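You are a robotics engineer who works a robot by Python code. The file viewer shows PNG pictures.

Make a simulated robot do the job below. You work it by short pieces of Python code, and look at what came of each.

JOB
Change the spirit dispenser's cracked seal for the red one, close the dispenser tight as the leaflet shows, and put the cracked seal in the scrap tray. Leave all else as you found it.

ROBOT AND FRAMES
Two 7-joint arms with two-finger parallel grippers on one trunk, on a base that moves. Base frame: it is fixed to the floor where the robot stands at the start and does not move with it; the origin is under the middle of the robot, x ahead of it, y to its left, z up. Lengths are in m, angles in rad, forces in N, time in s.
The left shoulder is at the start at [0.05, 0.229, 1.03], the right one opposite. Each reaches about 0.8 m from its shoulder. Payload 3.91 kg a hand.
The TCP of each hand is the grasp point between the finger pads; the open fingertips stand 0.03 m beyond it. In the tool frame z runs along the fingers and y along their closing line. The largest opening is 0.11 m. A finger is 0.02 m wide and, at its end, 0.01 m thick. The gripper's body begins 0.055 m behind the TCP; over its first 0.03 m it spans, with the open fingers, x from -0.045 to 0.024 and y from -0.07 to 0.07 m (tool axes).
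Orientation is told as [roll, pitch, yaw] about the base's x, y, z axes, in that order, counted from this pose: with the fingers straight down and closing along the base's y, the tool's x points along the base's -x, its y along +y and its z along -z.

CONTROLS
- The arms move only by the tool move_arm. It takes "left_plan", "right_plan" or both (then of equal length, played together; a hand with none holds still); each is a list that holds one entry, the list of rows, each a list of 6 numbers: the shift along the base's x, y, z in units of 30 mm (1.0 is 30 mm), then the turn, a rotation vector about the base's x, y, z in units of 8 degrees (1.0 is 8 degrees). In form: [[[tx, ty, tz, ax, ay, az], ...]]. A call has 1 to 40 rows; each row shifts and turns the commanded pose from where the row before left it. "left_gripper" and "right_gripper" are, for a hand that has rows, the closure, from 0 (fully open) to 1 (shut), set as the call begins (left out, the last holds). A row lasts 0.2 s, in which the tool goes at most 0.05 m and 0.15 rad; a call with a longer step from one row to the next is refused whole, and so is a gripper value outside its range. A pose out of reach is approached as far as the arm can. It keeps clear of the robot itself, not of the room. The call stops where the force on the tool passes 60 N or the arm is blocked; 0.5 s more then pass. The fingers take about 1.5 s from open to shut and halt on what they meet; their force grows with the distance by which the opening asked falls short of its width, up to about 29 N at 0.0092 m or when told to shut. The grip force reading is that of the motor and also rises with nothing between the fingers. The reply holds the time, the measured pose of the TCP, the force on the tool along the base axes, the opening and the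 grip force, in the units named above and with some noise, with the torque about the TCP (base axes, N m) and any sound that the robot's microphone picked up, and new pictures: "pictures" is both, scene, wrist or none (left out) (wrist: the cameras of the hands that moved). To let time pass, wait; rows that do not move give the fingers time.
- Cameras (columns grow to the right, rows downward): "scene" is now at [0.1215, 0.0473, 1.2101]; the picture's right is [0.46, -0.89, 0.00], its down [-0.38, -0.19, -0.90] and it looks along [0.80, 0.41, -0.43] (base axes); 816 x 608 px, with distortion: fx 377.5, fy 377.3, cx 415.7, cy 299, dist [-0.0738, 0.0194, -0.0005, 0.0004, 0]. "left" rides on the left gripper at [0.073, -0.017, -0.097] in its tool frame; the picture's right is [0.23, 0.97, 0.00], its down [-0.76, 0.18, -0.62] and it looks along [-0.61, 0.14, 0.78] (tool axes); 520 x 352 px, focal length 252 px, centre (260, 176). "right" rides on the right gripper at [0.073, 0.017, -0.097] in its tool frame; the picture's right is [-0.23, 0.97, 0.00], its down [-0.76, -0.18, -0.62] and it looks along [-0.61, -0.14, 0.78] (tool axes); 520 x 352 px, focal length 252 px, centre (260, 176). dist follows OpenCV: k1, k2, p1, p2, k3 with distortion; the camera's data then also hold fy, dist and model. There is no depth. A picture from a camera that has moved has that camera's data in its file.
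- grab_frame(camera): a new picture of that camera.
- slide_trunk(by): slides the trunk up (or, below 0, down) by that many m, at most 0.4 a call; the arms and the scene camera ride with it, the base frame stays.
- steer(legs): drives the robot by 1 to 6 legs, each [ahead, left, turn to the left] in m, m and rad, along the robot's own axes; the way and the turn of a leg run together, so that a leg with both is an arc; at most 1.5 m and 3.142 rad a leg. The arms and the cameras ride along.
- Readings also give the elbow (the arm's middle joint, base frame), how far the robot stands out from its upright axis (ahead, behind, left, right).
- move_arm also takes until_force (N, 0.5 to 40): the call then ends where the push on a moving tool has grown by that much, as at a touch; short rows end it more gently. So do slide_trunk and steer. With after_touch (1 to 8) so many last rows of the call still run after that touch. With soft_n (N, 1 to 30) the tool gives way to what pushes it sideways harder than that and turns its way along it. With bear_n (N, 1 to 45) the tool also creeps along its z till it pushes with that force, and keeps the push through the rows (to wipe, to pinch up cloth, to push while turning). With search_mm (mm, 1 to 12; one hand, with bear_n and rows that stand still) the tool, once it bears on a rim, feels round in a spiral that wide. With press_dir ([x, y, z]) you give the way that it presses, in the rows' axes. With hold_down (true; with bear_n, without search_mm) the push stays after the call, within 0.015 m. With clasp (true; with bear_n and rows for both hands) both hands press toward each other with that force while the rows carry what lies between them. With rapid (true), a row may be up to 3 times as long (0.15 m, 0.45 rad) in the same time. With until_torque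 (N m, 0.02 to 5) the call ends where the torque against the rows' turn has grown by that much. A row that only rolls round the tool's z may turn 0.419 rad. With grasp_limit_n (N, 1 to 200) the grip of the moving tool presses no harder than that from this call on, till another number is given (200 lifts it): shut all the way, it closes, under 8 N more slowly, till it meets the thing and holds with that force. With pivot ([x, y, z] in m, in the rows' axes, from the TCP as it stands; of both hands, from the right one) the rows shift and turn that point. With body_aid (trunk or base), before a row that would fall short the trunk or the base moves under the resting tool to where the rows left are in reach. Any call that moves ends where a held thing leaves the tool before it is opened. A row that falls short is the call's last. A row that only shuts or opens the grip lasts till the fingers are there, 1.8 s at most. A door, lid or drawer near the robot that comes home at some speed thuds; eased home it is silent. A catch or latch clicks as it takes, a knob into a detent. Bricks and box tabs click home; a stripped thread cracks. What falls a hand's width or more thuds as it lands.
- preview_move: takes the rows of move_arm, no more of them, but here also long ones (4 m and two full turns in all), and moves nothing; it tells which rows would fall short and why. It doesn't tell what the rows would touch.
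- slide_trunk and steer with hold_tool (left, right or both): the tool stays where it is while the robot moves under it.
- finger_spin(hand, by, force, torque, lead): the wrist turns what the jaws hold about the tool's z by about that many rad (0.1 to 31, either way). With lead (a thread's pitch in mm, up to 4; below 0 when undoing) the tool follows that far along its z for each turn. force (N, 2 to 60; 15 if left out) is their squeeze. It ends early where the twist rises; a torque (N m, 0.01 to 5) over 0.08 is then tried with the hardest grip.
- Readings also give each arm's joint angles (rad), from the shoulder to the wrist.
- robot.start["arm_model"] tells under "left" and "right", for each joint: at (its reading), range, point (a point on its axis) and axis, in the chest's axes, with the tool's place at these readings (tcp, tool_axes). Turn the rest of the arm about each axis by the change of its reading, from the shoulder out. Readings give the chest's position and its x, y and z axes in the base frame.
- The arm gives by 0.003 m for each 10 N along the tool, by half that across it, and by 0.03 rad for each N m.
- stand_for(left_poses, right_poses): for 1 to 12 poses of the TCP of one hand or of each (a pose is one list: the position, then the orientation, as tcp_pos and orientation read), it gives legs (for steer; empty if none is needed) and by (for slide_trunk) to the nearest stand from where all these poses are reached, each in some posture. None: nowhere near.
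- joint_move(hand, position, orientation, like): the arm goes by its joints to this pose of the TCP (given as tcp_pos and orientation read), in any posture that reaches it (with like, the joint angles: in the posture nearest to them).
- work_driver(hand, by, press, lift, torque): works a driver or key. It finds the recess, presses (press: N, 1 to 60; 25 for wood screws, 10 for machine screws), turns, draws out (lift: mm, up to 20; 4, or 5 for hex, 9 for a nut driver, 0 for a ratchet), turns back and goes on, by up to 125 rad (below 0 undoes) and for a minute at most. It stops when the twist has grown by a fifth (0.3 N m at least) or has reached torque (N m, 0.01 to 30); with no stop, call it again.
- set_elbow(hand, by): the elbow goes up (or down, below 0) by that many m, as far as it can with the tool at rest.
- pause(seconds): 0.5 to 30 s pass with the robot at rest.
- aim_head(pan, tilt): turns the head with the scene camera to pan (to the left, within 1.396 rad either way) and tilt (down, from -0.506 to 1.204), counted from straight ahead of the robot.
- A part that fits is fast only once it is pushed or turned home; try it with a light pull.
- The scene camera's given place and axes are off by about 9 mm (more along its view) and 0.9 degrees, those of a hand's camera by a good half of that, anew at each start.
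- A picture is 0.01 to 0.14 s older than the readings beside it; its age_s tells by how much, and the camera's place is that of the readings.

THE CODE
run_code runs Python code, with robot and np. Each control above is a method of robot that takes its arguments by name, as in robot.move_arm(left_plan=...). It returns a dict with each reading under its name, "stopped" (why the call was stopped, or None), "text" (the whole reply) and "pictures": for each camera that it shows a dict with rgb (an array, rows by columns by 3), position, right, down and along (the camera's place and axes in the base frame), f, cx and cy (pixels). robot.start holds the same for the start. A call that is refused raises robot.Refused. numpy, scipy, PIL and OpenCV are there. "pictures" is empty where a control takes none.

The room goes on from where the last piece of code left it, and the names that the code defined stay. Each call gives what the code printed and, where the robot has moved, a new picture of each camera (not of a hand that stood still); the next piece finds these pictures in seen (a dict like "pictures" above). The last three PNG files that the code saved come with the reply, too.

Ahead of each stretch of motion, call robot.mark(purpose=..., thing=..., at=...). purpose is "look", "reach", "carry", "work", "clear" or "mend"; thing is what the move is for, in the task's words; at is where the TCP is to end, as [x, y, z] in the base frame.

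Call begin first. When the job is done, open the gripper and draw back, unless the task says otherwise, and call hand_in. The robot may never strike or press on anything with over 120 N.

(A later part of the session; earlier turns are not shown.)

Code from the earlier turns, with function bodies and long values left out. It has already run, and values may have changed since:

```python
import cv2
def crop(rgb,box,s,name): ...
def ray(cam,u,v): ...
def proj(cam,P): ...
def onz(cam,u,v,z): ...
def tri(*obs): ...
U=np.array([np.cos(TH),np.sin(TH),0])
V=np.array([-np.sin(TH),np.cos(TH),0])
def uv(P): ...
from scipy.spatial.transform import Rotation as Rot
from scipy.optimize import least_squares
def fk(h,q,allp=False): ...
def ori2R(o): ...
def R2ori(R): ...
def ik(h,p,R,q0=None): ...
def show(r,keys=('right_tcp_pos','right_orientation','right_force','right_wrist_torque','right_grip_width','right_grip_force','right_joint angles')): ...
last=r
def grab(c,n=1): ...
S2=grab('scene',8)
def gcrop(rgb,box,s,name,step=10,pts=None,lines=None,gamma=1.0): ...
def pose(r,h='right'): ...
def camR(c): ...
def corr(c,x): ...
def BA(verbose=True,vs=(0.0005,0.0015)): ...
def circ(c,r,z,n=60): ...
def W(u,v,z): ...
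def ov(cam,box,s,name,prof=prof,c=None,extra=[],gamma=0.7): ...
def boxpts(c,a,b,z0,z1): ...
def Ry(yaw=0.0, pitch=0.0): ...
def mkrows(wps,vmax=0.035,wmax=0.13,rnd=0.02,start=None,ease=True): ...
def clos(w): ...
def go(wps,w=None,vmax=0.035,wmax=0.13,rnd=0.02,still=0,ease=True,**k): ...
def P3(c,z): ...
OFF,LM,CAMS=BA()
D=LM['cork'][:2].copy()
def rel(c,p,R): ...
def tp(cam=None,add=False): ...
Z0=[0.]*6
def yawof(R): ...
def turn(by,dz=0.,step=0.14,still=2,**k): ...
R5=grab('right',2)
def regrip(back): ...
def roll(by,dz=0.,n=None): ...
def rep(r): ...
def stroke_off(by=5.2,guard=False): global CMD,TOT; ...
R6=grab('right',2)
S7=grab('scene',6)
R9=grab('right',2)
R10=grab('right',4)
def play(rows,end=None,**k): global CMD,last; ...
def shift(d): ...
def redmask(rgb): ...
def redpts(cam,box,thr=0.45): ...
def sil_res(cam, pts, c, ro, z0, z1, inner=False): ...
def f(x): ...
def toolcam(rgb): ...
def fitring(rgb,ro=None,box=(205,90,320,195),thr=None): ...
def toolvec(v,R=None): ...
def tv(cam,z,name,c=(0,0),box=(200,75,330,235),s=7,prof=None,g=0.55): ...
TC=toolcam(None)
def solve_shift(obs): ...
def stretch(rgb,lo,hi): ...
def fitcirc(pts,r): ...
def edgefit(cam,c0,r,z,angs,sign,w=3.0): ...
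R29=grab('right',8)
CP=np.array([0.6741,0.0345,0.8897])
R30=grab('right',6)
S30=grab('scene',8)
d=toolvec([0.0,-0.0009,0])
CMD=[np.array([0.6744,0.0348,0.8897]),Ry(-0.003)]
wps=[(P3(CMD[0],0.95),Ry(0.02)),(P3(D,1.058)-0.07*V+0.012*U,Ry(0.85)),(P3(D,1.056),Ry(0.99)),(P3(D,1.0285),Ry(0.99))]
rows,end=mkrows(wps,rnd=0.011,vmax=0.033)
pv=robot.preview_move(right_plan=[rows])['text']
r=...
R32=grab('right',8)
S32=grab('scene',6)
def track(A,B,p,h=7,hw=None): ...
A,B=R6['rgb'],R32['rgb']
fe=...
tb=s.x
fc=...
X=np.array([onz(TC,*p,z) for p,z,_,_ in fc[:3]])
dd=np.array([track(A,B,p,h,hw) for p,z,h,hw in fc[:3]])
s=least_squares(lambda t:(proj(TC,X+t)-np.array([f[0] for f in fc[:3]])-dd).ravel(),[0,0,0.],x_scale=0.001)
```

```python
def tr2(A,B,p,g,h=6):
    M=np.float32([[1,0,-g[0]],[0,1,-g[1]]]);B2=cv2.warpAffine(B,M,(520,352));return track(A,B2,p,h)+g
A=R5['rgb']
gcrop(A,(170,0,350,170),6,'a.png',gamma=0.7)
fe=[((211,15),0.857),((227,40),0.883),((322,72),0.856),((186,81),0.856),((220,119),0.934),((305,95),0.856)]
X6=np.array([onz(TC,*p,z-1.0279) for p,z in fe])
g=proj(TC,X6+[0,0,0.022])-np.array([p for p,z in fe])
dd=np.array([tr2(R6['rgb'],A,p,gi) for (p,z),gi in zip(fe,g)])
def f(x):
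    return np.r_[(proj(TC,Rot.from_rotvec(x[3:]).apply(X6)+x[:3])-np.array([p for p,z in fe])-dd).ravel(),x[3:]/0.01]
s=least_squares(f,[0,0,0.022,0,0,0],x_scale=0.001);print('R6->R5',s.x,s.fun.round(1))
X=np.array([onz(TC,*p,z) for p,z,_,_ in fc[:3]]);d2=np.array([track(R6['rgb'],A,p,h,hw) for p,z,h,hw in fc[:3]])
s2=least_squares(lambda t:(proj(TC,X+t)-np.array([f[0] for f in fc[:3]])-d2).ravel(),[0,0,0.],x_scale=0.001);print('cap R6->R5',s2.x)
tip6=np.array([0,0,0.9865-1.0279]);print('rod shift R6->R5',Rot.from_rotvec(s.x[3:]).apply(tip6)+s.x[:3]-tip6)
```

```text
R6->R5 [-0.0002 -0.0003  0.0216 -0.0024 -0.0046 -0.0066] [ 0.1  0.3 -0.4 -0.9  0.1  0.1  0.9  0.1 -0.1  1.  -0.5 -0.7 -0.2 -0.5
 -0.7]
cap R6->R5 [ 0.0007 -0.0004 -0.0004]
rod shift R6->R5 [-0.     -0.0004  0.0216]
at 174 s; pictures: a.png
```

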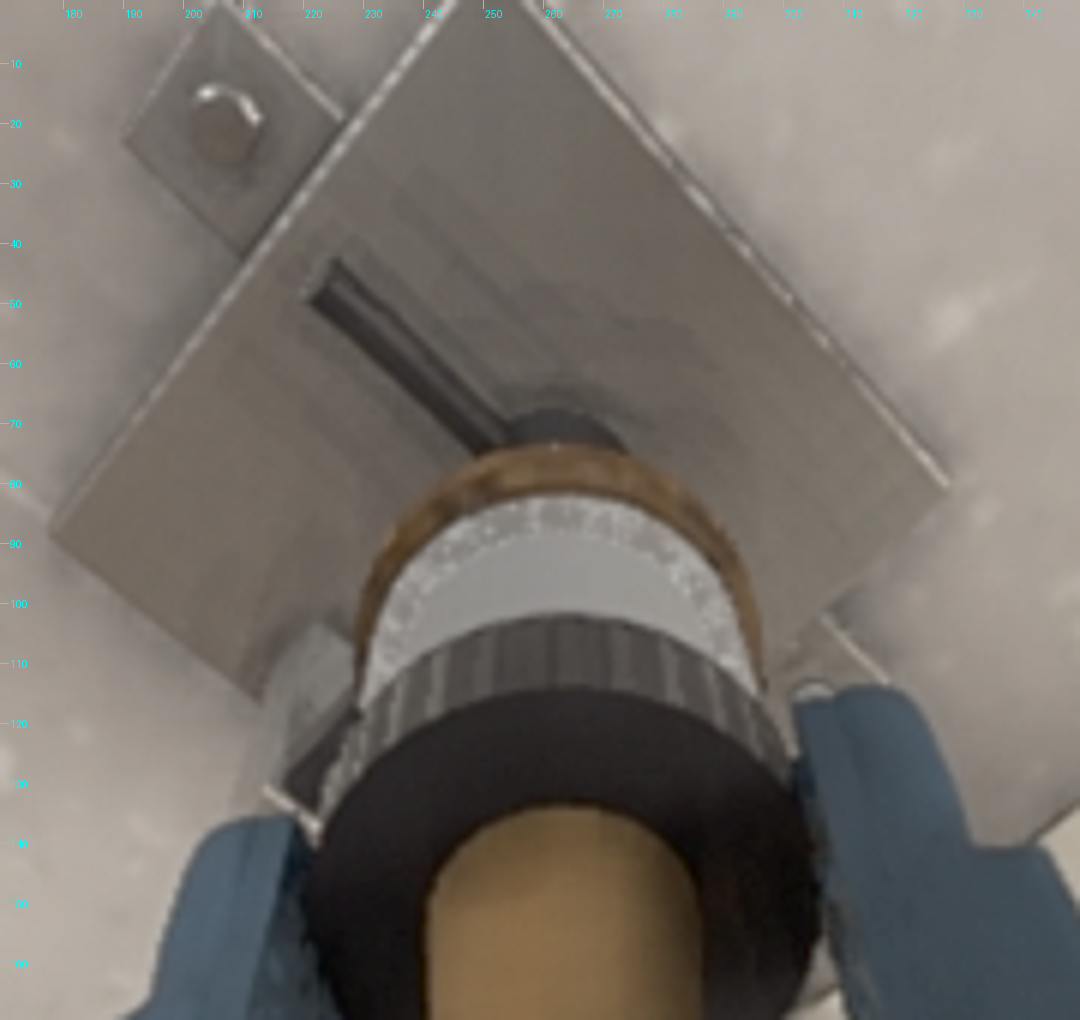

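```python
d=toolvec([0.0005,0.00105,-0.001])
rows=[shift(d)]+[[0,0,-0.08,0,0,0]]*5+[[0,0,-0.05,0,0,0]]*7
Rk=CMD[1].copy()
r=play(rows,None,until_force=4)
CMD=[P3(D,pose(r)[0][2]),Rk]
R33=grab('right',8);S33=grab('scene',6)
gcrop(R33['rgb'],(190,40,340,220),6,'a.png',gamma=0.7)
gcrop(S33['rgb'],(330,180,430,320),7,'c.png',gamma=0.7)
```

```text
t 176.6 stop: stopped in row 11 (right hand): the force on the tool change | p [0.6629 0.3308 1.0107] rpy [0.003, -0.002, 0.801] F [-0.1, 0.7, -0.3]  T [0.02, -0.02, -0.02] w 0.0416 gf 28.9
at 177 s; pictures: scene, right, a.png, c.png
```

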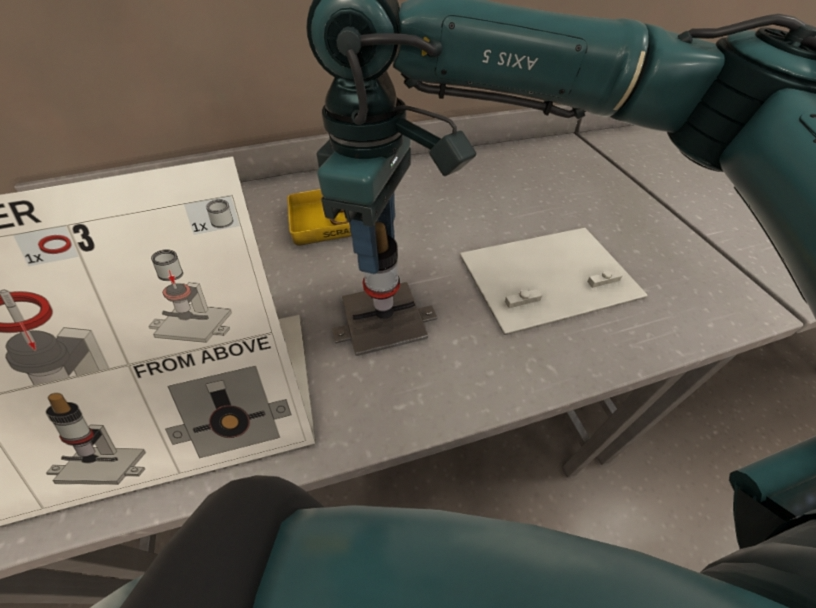

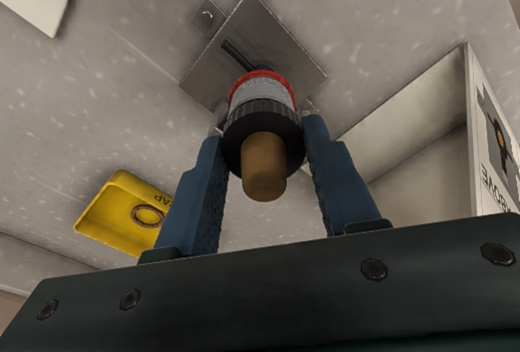

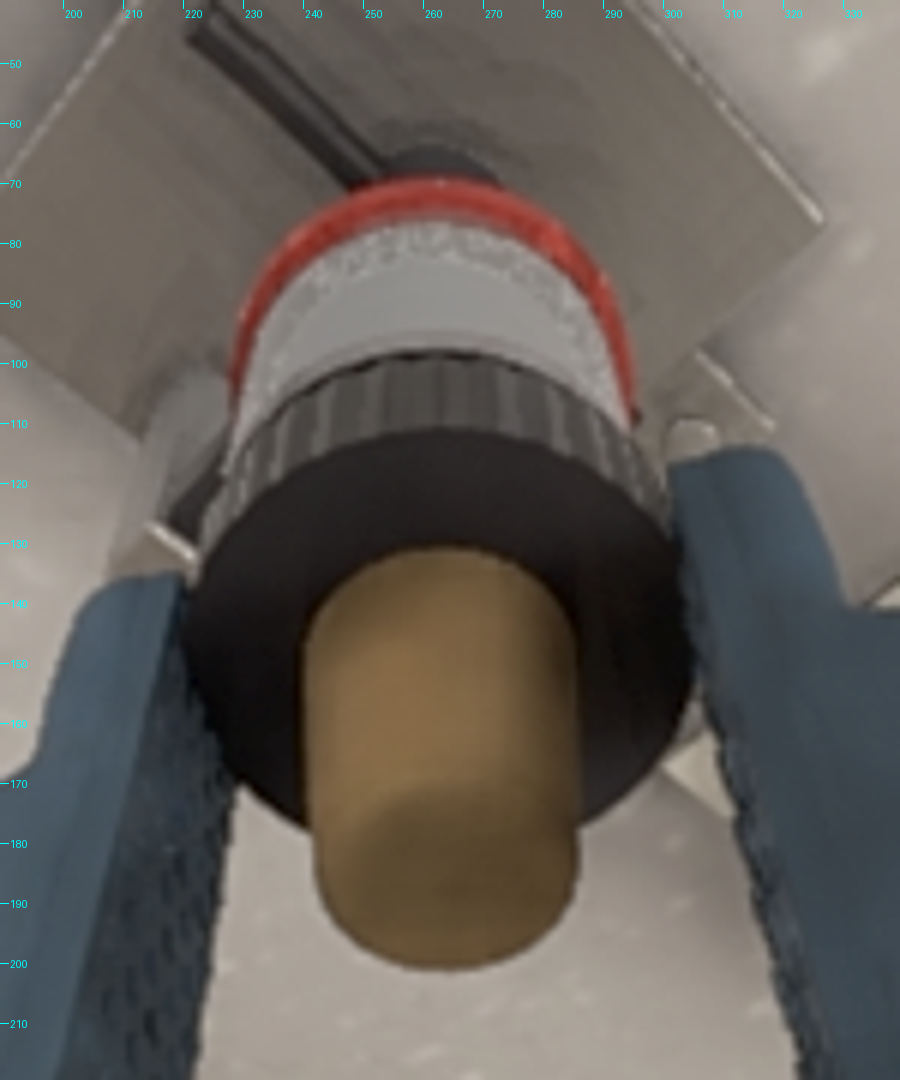

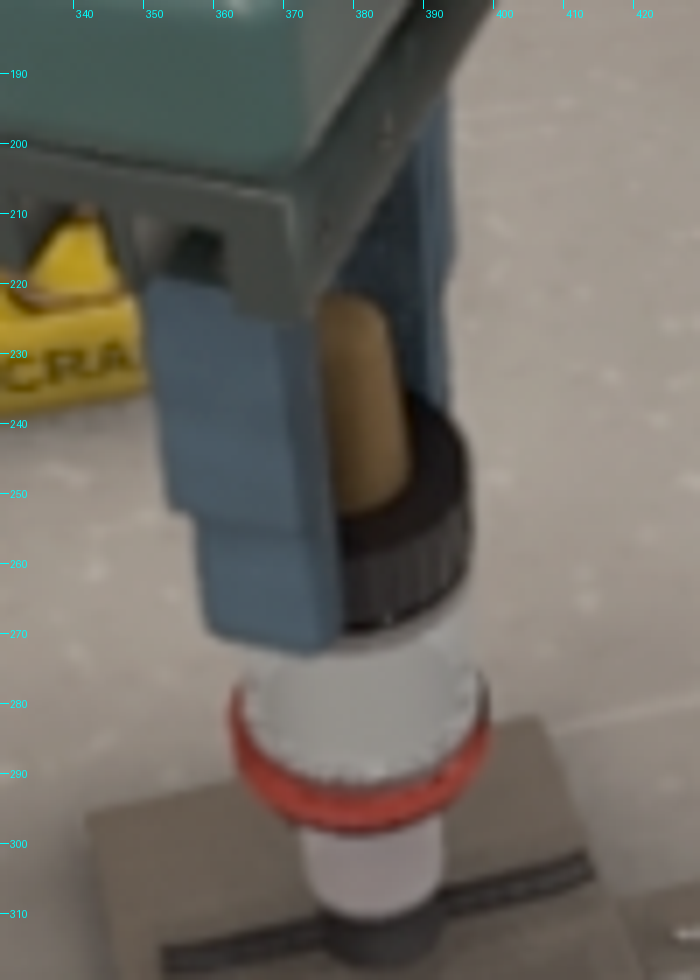

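```python
robot.mark(purpose='work',thing='dispenser cap',at=list(P3(D,1.0065)))
ON=0.
y0=yawof(pose(last)[1])
rows,end=roll(-5.2,n=18)
try:
    r=play(rows,None,bear_n=5,until_torque=0.4)
except robot.Refused as e:
    print('refused',e)
print(r['right_joint angles'])
R34=grab('right',6);S34=grab('scene',6)
gcrop(R34['rgb'],(190,40,340,220),6,'a.png',gamma=0.7)
gcrop(S34['rgb'],(330,180,430,320),7,'c.png',gamma=0.7)
```

```text
t 180.7 stop: - | p [0.6612 0.331  1.0105] rpy [0.001, -0.005, 1.888] F [-4.9, 1.7, 4.3]  T [0.04, 0.06, 0.05] w 0.0416 gf 28.8
[1.696, 0.492, -1.543, 1.744, -1.44, 1.637, 2.327]
at 181 s; pictures: scene, right, a.png, c.png
```

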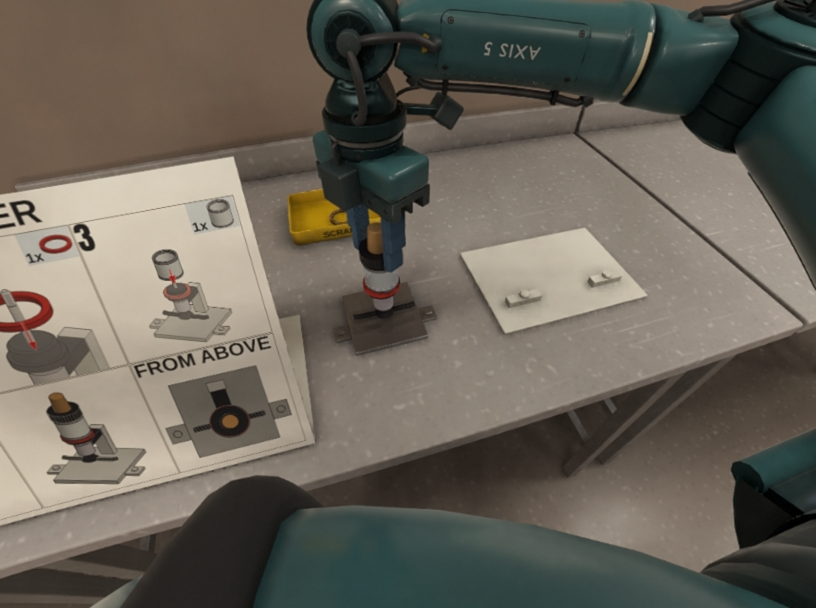

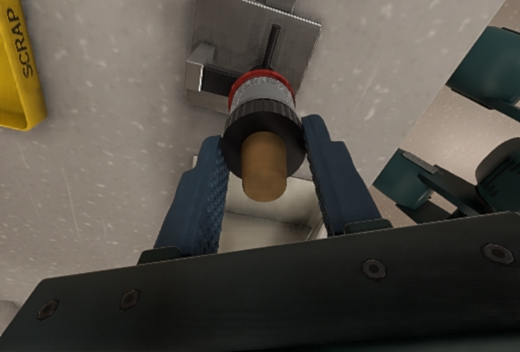

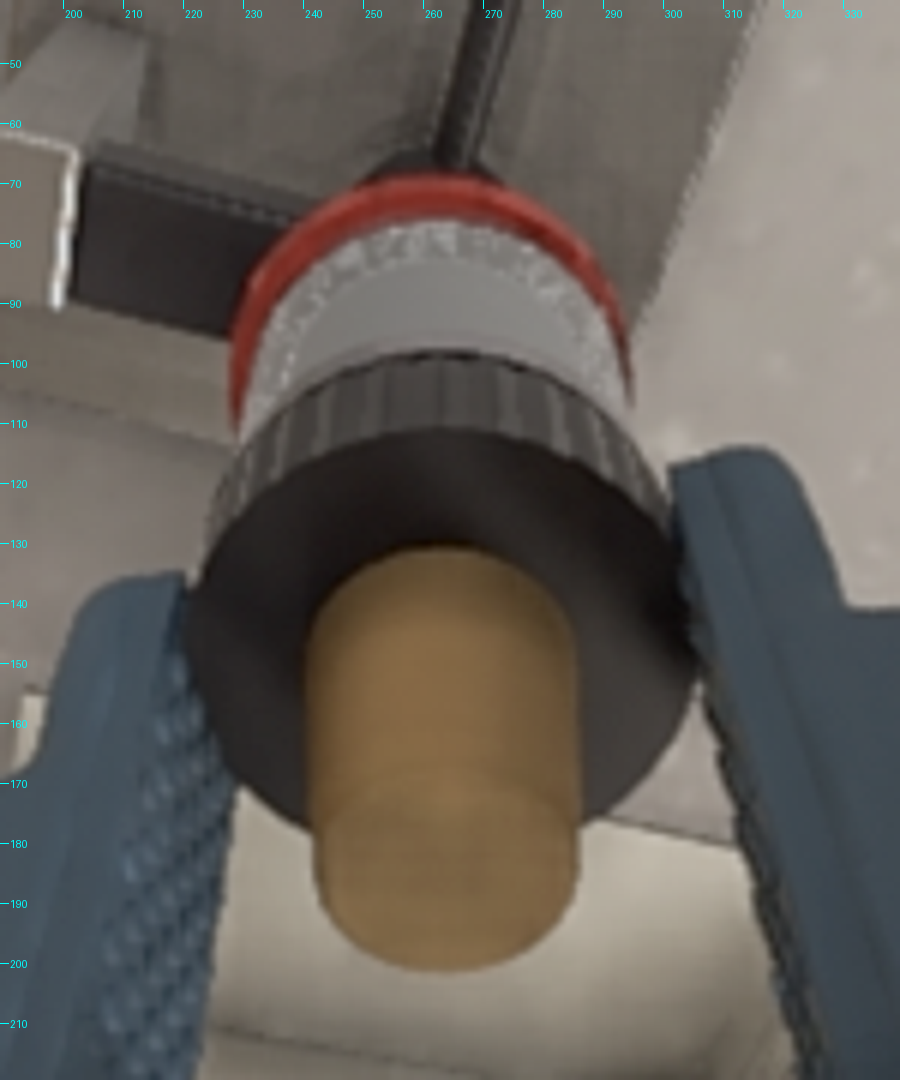

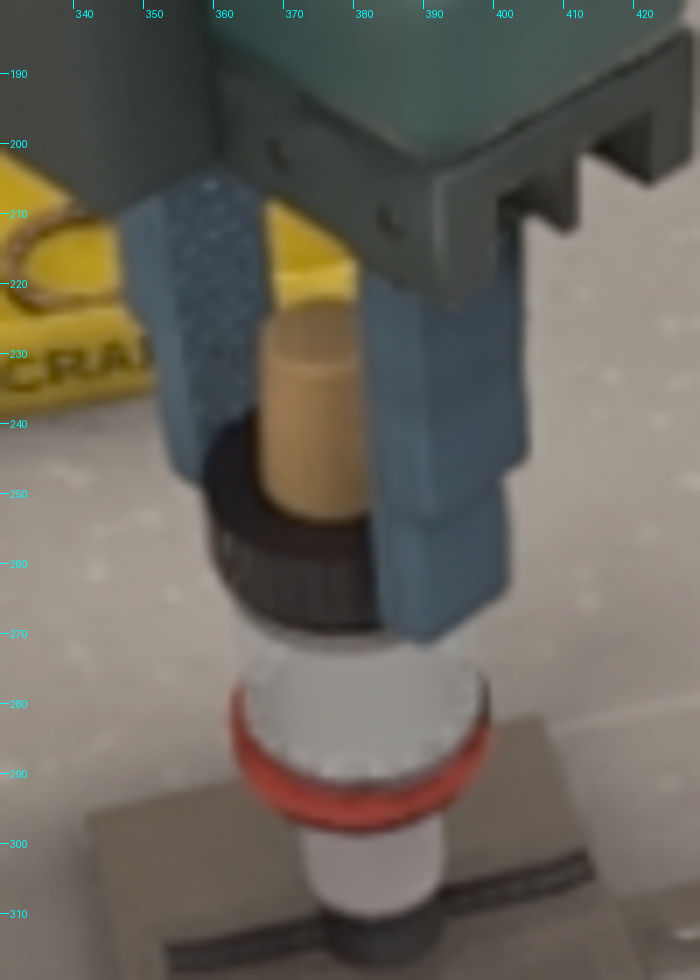

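```python
ON=5.2
def q7(): return last['right_joint angles'][6]
def stroke_on(by=5.2,n=16,d=(0,0,0),grip=14,tq=0.2):
    global ON
    play([shift(d)],None,right_gripper=clos(0.052))
    back=q7()+2.87
    play(*roll(back))
    play([Z0],None,right_gripper=1.0,grasp_limit_n=grip)
    a=q7();r=play(roll(-by,n=n)[0],None,until_torque=tq,bear_n=2);ON+=q7()-a
    print('== ON',round(ON,2),'q7',q7());return r
r=stroke_on(d=(-0.00056,-0.00057,0))
if not r['stopped']: r=stroke_on()
R35=grab('right',6);S35=grab('scene',6)
gcrop(R35['rgb'],(190,40,340,220),6,'a.png',gamma=0.7)
gcrop(S35['rgb'],(330,180,430,320),7,'c.png',gamma=0.7)
```

```text
t 182.2 stop: - | p [0.661  0.3297 1.0064] rpy [0.001, -0.003, 1.886] F [0.5, 0.2, 0.3]  T [0.01, 0.02, -0.02] w 0.0518 gf 0.1
t 185.4 stop: - | p [0.6609 0.3298 1.0067] rpy [0.001, -0.003, 0.807] F [0.1, -0.7, -0.2]  T [0.02, 0.02, 0.0] w 0.0518 gf 0.0
t 186.1 stop: - | p [0.6605 0.3301 1.0067] rpy [0.004, -0.004, 0.802] F [-0.4, 0.2, 0.4] [-0.23, 0.17, 0.14] T [0.02, -0.02, 0.04] w 0.0426 gf 12.7
t 189.8 stop: - | p [0.6612 0.3308 1.0063] rpy [0.001, -0.003, 1.883] F [-0.4, -1.0, 3.3]  T [0.02, 0.03, 0.05] w 0.0425 gf 13.3
== ON 10.4 q7 2.337
t 190.3 stop: - | p [0.6614 0.3296 1.0055] rpy [0.0, -0.003, 1.88] F [0.3, 0.5, 0.1] [0.07, 0.23, 0.6] T [-0.01, 0.03, -0.01] w 0.0523 gf 0.0
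t 193.8 stop: - | p [0.6613 0.3296 1.0057] rpy [0.002, -0.002, 0.815] F [0.1, 0.1, 1.0]  T [0.01, -0.02, 0.05] w 0.0523 gf 0.0
t 194.6 stop: - | p [0.661  0.3298 1.0057] rpy [0.003, -0.002, 0.817] F [-0.9, 3.4, 0.2] [-0.22, 0.45, -0.5] T [-0.12, -0.08, 0.0] w 0.0426 gf 13.4
t 198.3 stop: - | p [0.6606 0.3301 1.0052] rpy [0.001, 0.001, 1.895] F [1.3, 3.0, 1.9]  T [0.02, 0.05, 0.01] w 0.0424 gf 12.8
== ON 15.61 q7 2.328
at 198 s; pictures: scene, right, a.png, c.png
```

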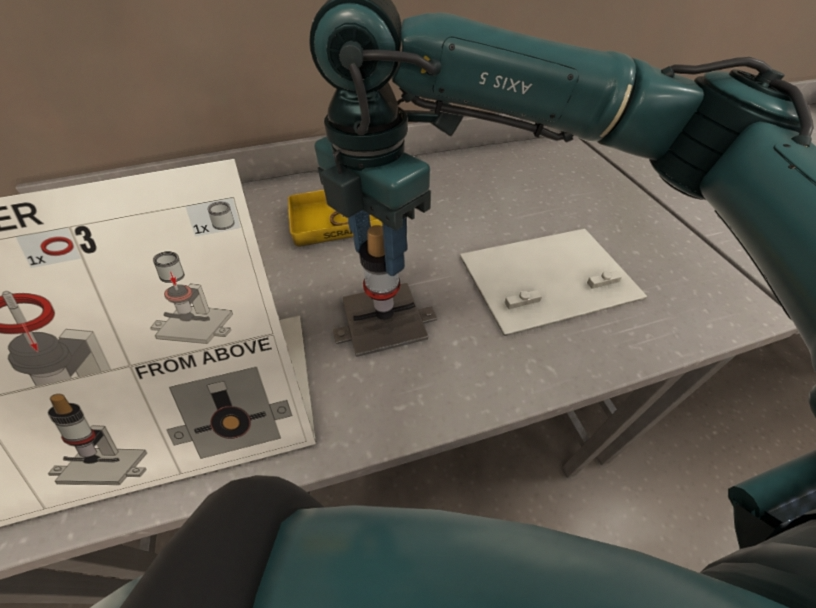

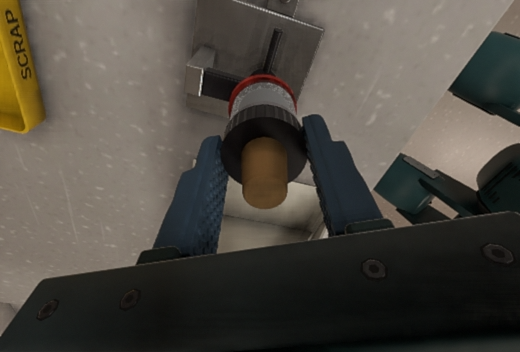

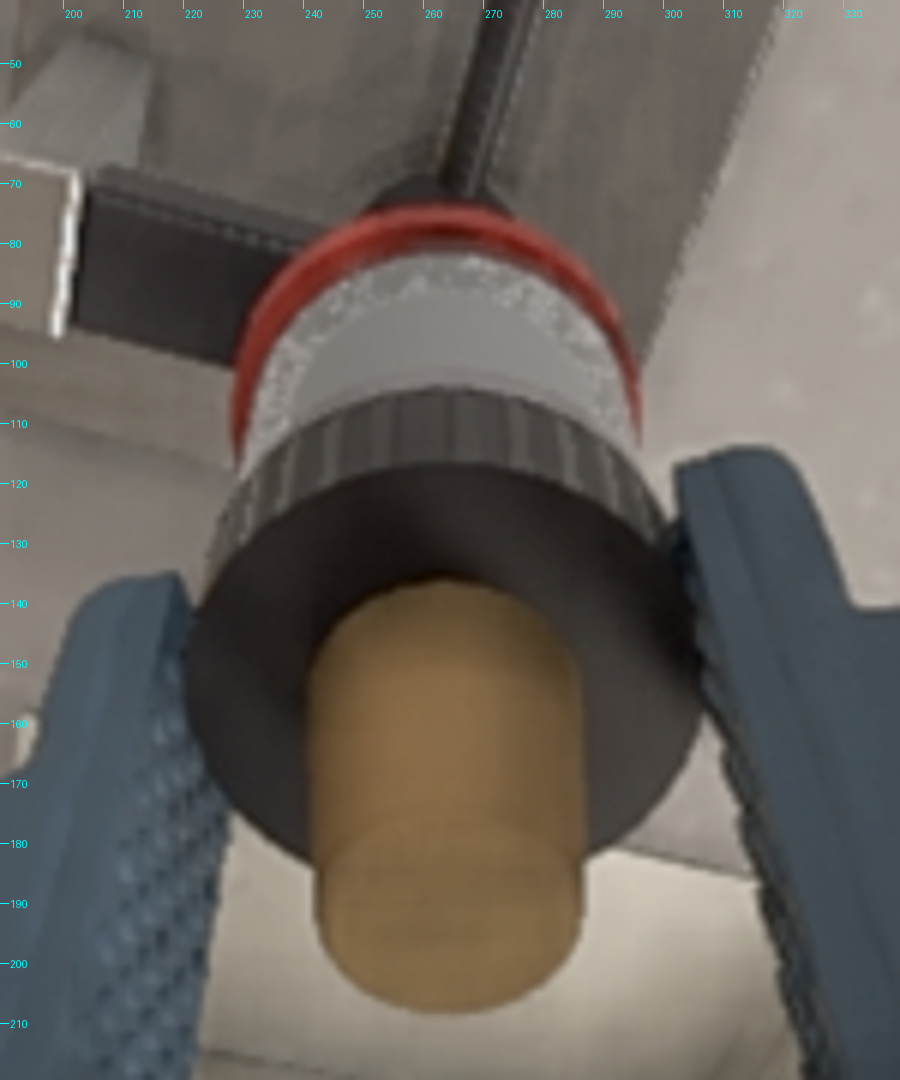

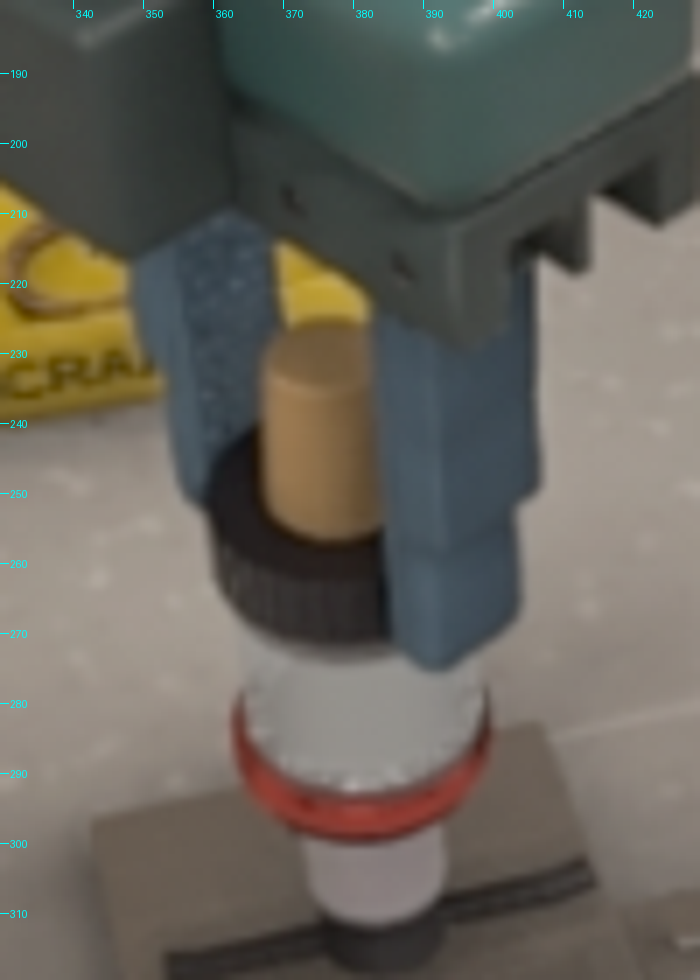

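```python
def stroke_on(by=5.2,n=16,d=(0,0,0),grip=14,tq=0.2):
    global ON
    play([shift(d)],None,right_gripper=clos(0.052))
    back=min(q7()+2.87,by)
    play(*roll(back))
    play([Z0],None,right_gripper=1.0,grasp_limit_n=grip)
    a=q7();r=play(roll(-by,n=n)[0],None,until_torque=tq);ON+=q7()-a
    print('== ON',round(ON,2),'q7',q7());return r
r=stroke_on(d=(0.0002,0.0004,0.002))
if not r['stopped']: r=stroke_on(n=30,d=(0,0,-0.0007))
R36=grab('right',6);S36=grab('scene',6)
gcrop(R36['rgb'],(190,40,340,220),6,'a.png',gamma=0.7)
gcrop(S36['rgb'],(330,180,430,320),7,'c.png',gamma=0.7)
```

```text
t 199.0 stop: - | p [0.6621 0.3298 1.0061] rpy [0.001, 0.001, 1.893] F [-0.7, 0.3, -0.5]  T [0.01, -0.01, 0.01] w 0.0528 gf 0.1
t 202.3 stop: - | p [0.6625 0.3294 1.0063] rpy [0.006, -0.002, 0.808] F [-0.2, -0.1, 0.1]  T [0.0, 0.0, -0.02] w 0.0528 gf 0.1
t 203.2 stop: - | p [0.6618 0.3298 1.0058] rpy [0.005, -0.004, 0.813] F [-2.5, 0.3, -0.2] [-1.1, 0.79, -0.19] T [0.13, 0.21, -0.02] w 0.0428 gf 13.9
t 206.9 stop: - | p [0.6612 0.3295 1.0044] rpy [0.004, -0.002, 1.894] F [-3.7, -0.6, -0.6]  T [0.09, -0.11, 0.06] w 0.0427 gf 14.0
== ON 20.8 q7 2.323
t 207.6 stop: - | p [0.6615 0.3294 1.0046] rpy [0.004, -0.001, 1.894] F [-0.3, 0.4, -0.1]  T [0.02, 0.02, 0.03] w 0.0516 gf 0.0
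t 210.8 stop: - | p [0.6615 0.3285 1.0042] rpy [0.002, -0.002, 0.805] F [-0.4, 0.3, 0.1]  T [0.01, -0.04, -0.03] w 0.0516 gf 0.0
t 211.8 stop: - | p [0.6609 0.3293 1.0045] rpy [0.004, -0.001, 0.802] F [-2.5, 1.7, 0.3] [-0.55, 0.65, -0.15] T [-0.04, -0.03, -0.02] w 0.043 gf 14.0
t 217.6 stop: stopped in row 27 (right hand): the torque grew by the amoun | p [0.6627 0.3285 1.0043] rpy [-0.001, 0.0, 2.713] F [0.7, -1.0, 0.1]  T [-0.04, 0.0, -0.18] w 0.0428 gf 12.4
== ON 25.17 q7 1.506
at 218 s; pictures: scene, right, a.png, c.png
```

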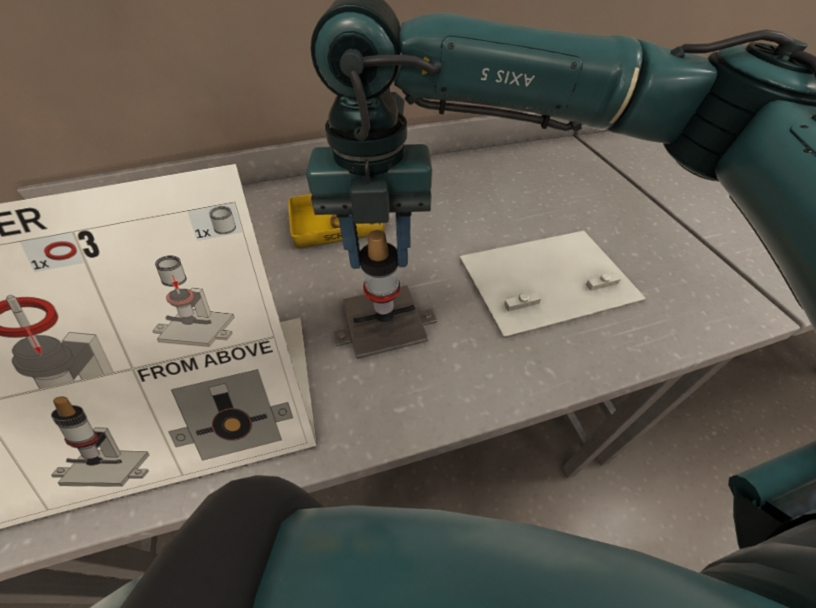

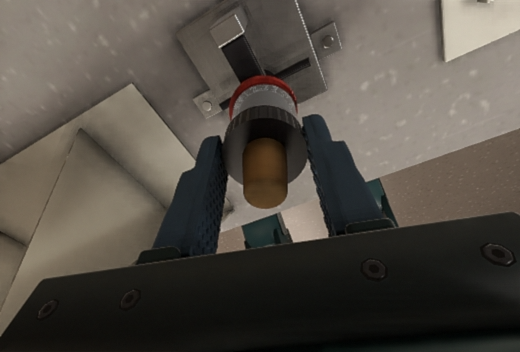

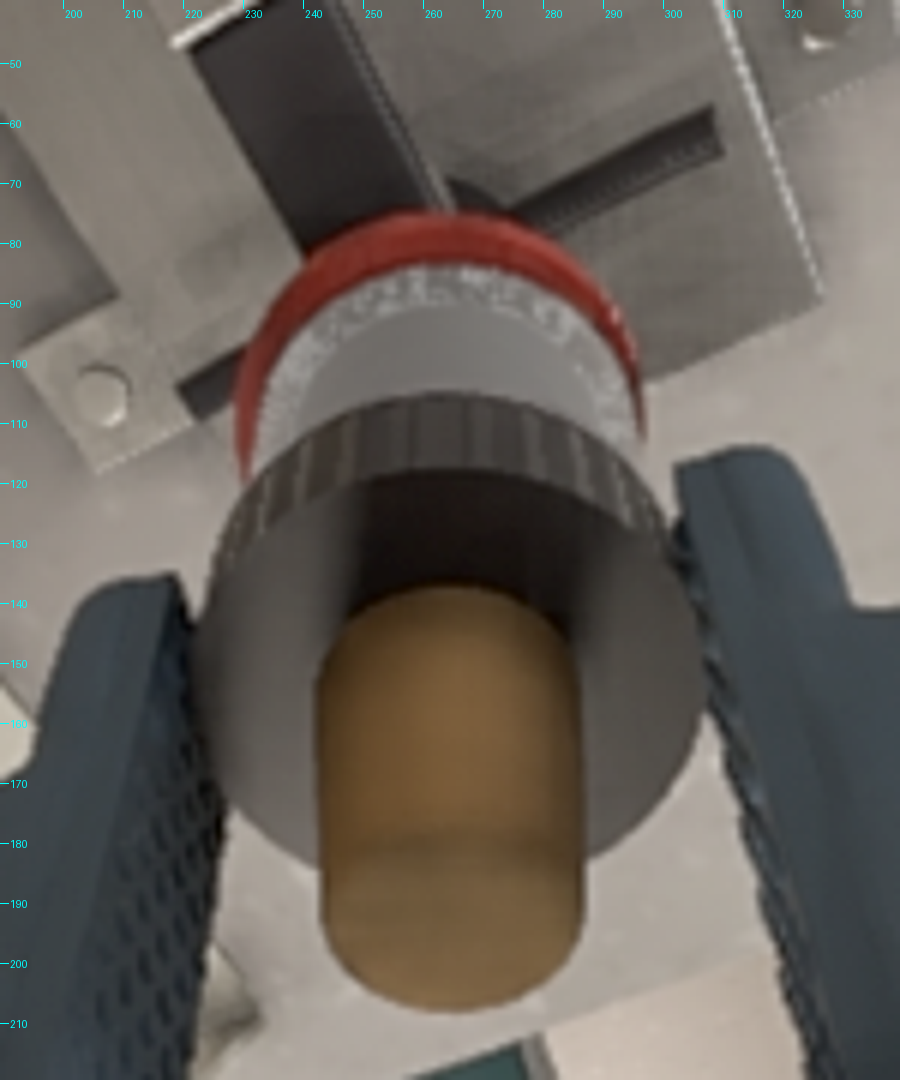

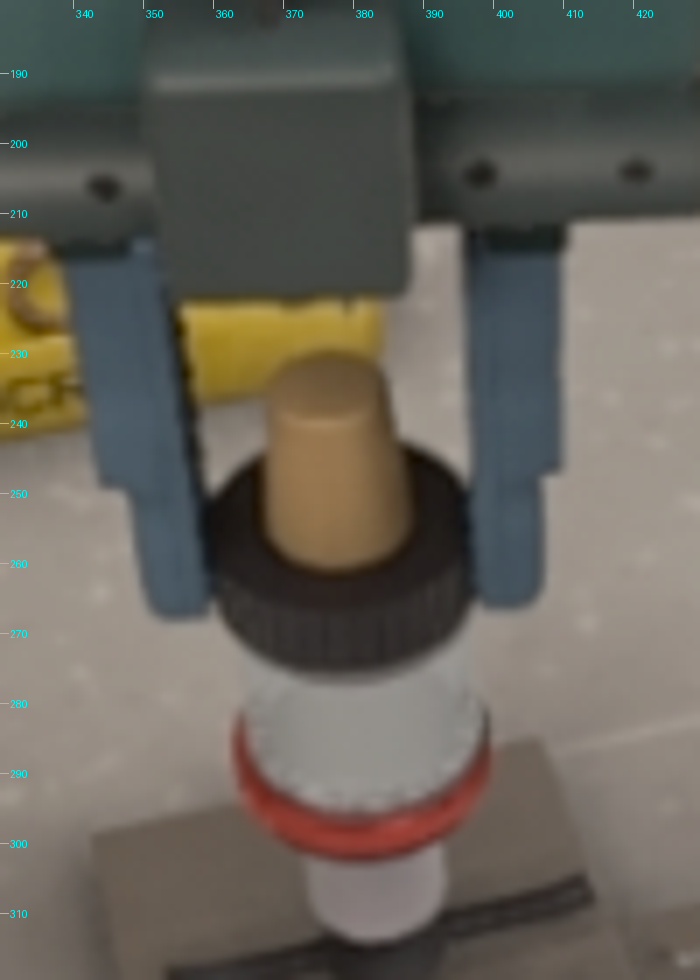

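```python
r=play([Z0]*2,None,right_gripper=1.0,grasp_limit_n=200)
RA=grab('right',4)
log=[(last['right_orientation'][2],q7(),last['right_wrist_torque'][2])]
for i in range(6):
    r=play(roll(-0.018,n=1)[0]+[Z0],None)
    tz=r['right_wrist_torque'][2];log.append((r['right_orientation'][2],q7(),tz))
    if tz>0.38 or r['stopped']: break
print(np.array(log))
RB=grab('right',4)
gcrop(np.hstack([RA['rgb'][60:160,210:320],RB['rgb'][60:160,210:320]]),(0,0,220,100),6,'a.png',gamma=0.6)
```

```text
t 218.0 stop: - | p [0.6626 0.3285 1.0043] rpy [0.001, -0.001, 2.717] F [1.0, -2.2, 0.5] [1.66, -1.02, 0.1] T [-0.04, -0.02, -0.18] w 0.042 gf 27.4
t 218.5 stop: - | p [0.6626 0.3285 1.0043] rpy [-0.001, 0.004, 2.711] F [0.7, -0.2, 0.0]  T [-0.09, -0.02, 0.31] w 0.042 gf 28.0
t 219.0 stop: - | p [0.6626 0.3285 1.0043] rpy [0.0, 0.001, 2.694] F [3.2, -1.4, -0.5]  T [-0.1, 0.06, 0.33] w 0.042 gf 27.7
t 219.5 stop: - | p [0.6625 0.3285 1.0043] rpy [-0.001, 0.003, 2.675] F [1.7, -1.1, -0.1]  T [0.1, -0.09, 0.34] w 0.042 gf 28.0
t 220.0 stop: - | p [0.6625 0.3285 1.0043] rpy [0.001, 0.005, 2.661] F [3.3, -1.2, 0.0]  T [-0.06, 0.0, 0.35] w 0.042 gf 27.9
t 220.6 stop: - | p [0.6625 0.3285 1.0043] rpy [0.001, 0.003, 2.639] F [2.8, -1.3, 0.2]  T [-0.08, 0.01, 0.33] w 0.042 gf 27.8
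t 221.1 stop: - | p [0.6625 0.3285 1.0043] rpy [0.0, 0.002, 2.626] F [2.6, -2.2, -0.5]  T [0.01, 0.05, 0.43] w 0.042 gf 27.6
[[ 2.717  1.504 -0.18 ]
 [ 2.711  1.51   0.31 ]
 [ 2.694  1.529  0.33 ]
 [ 2.675  1.545  0.34 ]
 [ 2.661  1.56   0.35 ]
 [ 2.639  1.583  0.33 ]
 [ 2.626  1.597  0.43 ]]
at 221 s; pictures: scene, right, a.png
```

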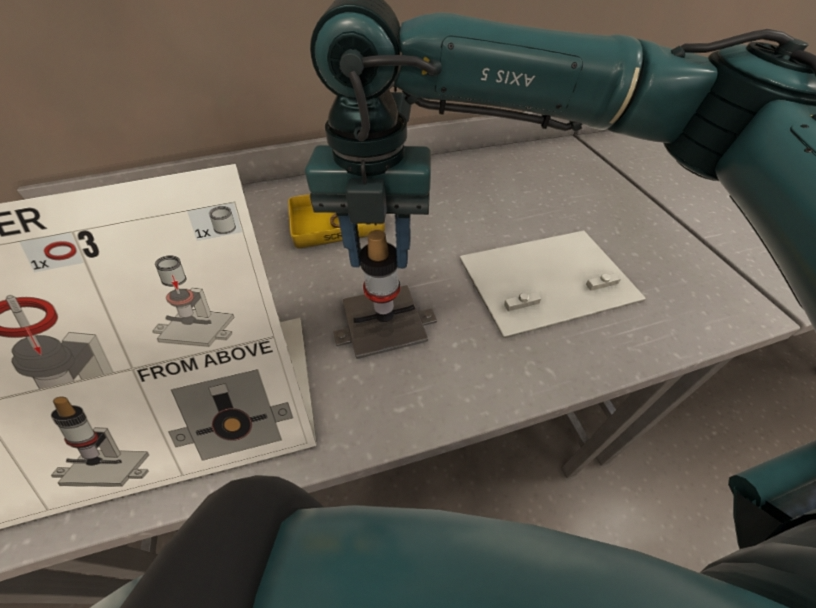

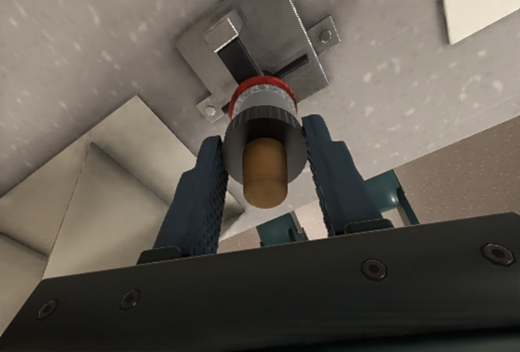

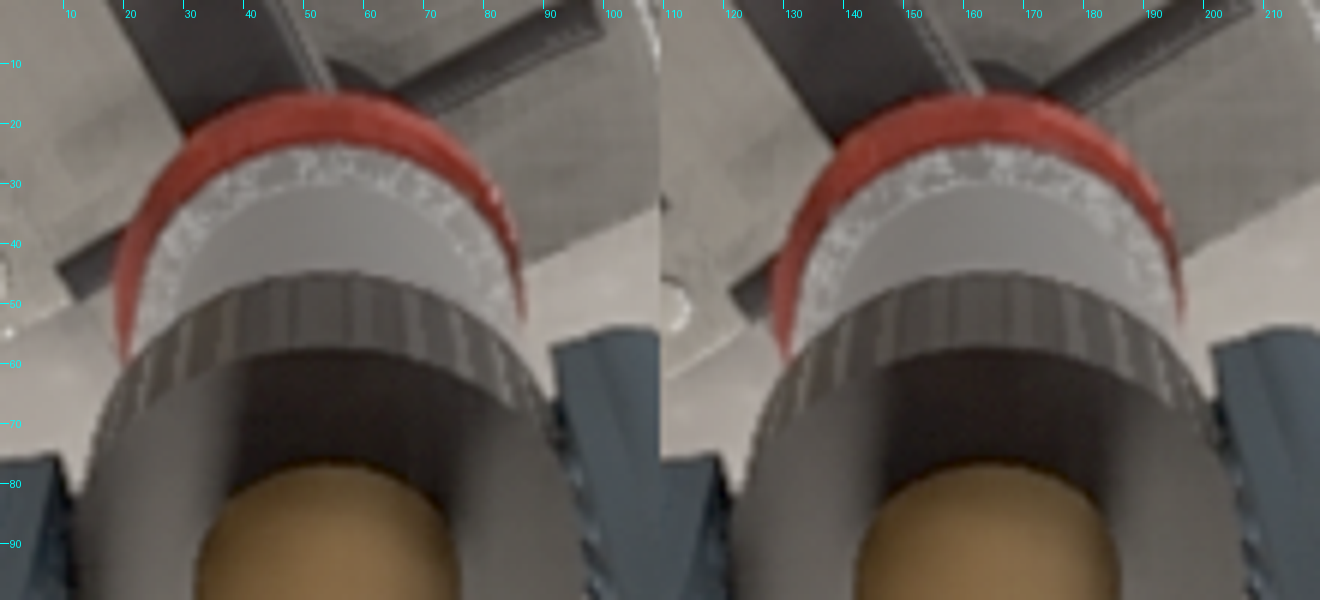

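```python
a=q7()
r=play(roll(-0.45,n=15)[0],None,until_torque=0.22)
print('turned',q7()-a,'q7',q7())
RC=grab('right',4)
gcrop(np.hstack([RB['rgb'][60:160,210:320],RC['rgb'][60:160,210:320]]),(0,0,220,100),6,'a.png',gamma=0.6)
```

```text
t 225.3 stop: - | p [0.6619 0.3295 1.0047] rpy [0.0, -0.003, 2.175] F [1.3, 0.2, 0.0]  T [-0.01, 0.0, 0.51] w 0.0429 gf 28.5
turned 0.4500000000000002 q7 2.047
at 225 s; pictures: scene, right, a.png
```

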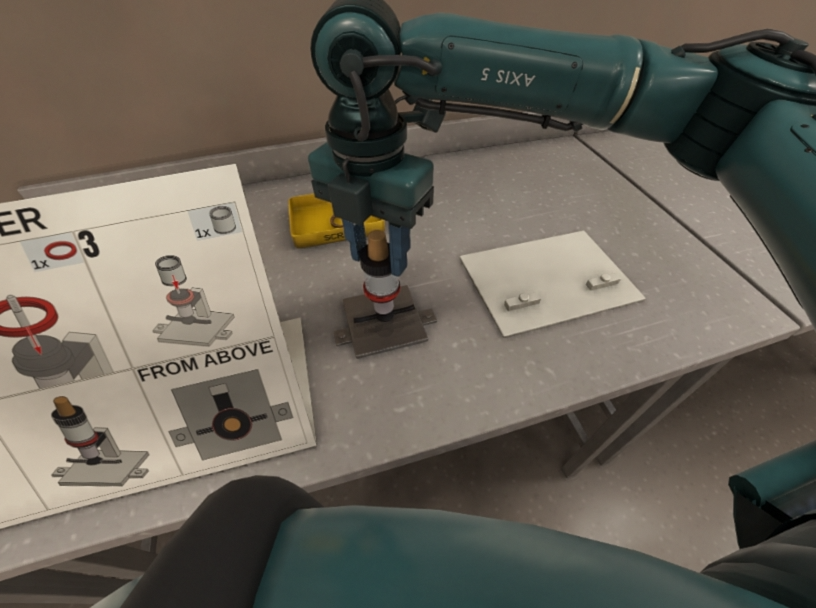

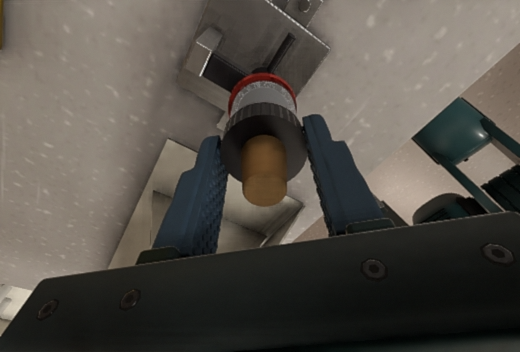

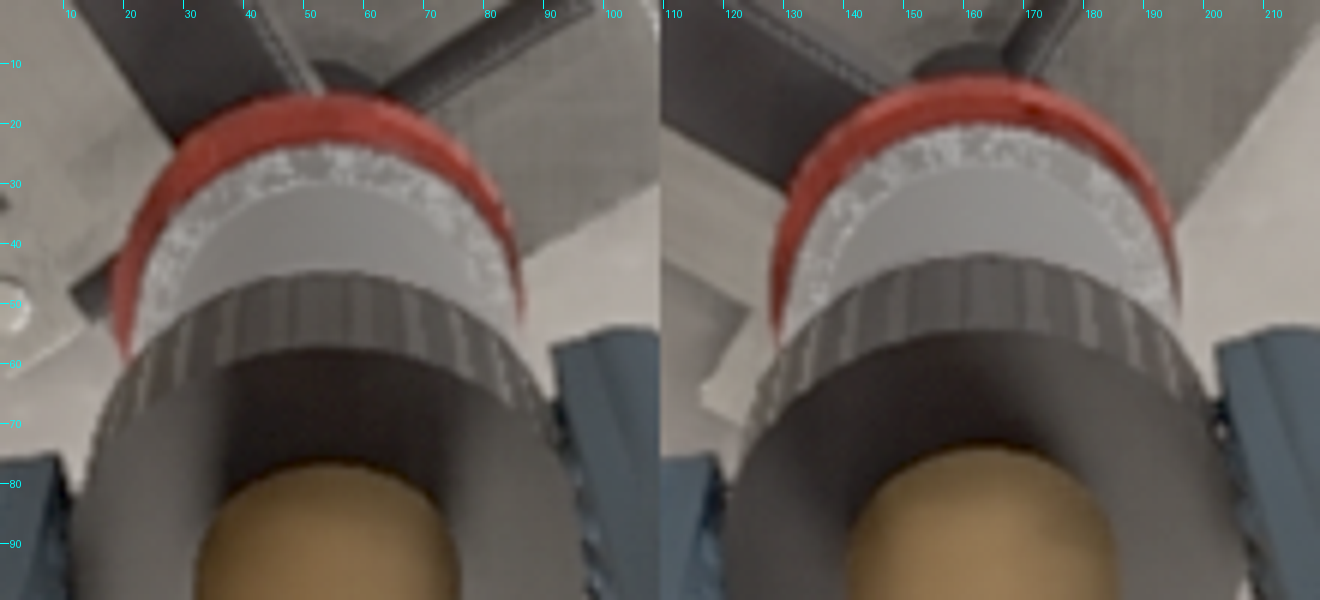

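```python
END=W(0.48,0.37,1.16)
robot.mark(purpose='clear',thing='dispenser cap',at=list(END))
r=play([Z0],None,right_gripper=clos(0.062))
RD=grab('right',6)
CMD=list(pose(r))
wps=[(P3(CMD[0],1.085),None),(END,None)]
rows,end=mkrows(wps,rnd=0.015)
pv=robot.preview_move(right_plan=[rows])['text'];print(pv)
if 'every row' in pv: r=play(rows,end,right_gripper=0.0)
SF=grab('scene',8);RF=grab('right',6)
gcrop(RD['rgb'],(190,40,340,220),6,'a.png',gamma=0.7)
print(r['chest position'],S2['position'],SF['position'])
gcrop(np.hstack([S2['rgb'][175:365,280:445],SF['rgb'][175:365,280:445]]),(0,0,330,190),4,'b.png',gamma=0.8,step=50)
ov(corr(SF,OFF['s']),(345,210,415,325),9,'c.png',prof=[(0.0095,1.0157),(0.0215,0.988),(0.0215,0.974),(0.0228,0.9325)])
```

```text
t 226.1 stop: - | p [0.6619 0.3294 1.0047] rpy [-0.002, -0.003, 2.161] F [0.0, -0.6, 0.9] [0.08, -0.05, 0.11] T [0.01, 0.01, 0.0] w 0.0619 gf 0.1
every row is in reach
t 228.3 stop: - | p [0.5421 0.2692 1.1624] rpy [-0.002, -0.005, 2.16] F [0.1, -0.4, -0.3]  T [0.01, -0.03, -0.06] w 0.1099 gf 0.1
[0.2438, 0.4908, 1.1413] [0.3484 0.4439 1.281 ] [0.3484 0.4439 1.2814]
at 228 s; pictures: scene, right, a.png, b.png, c.png
```

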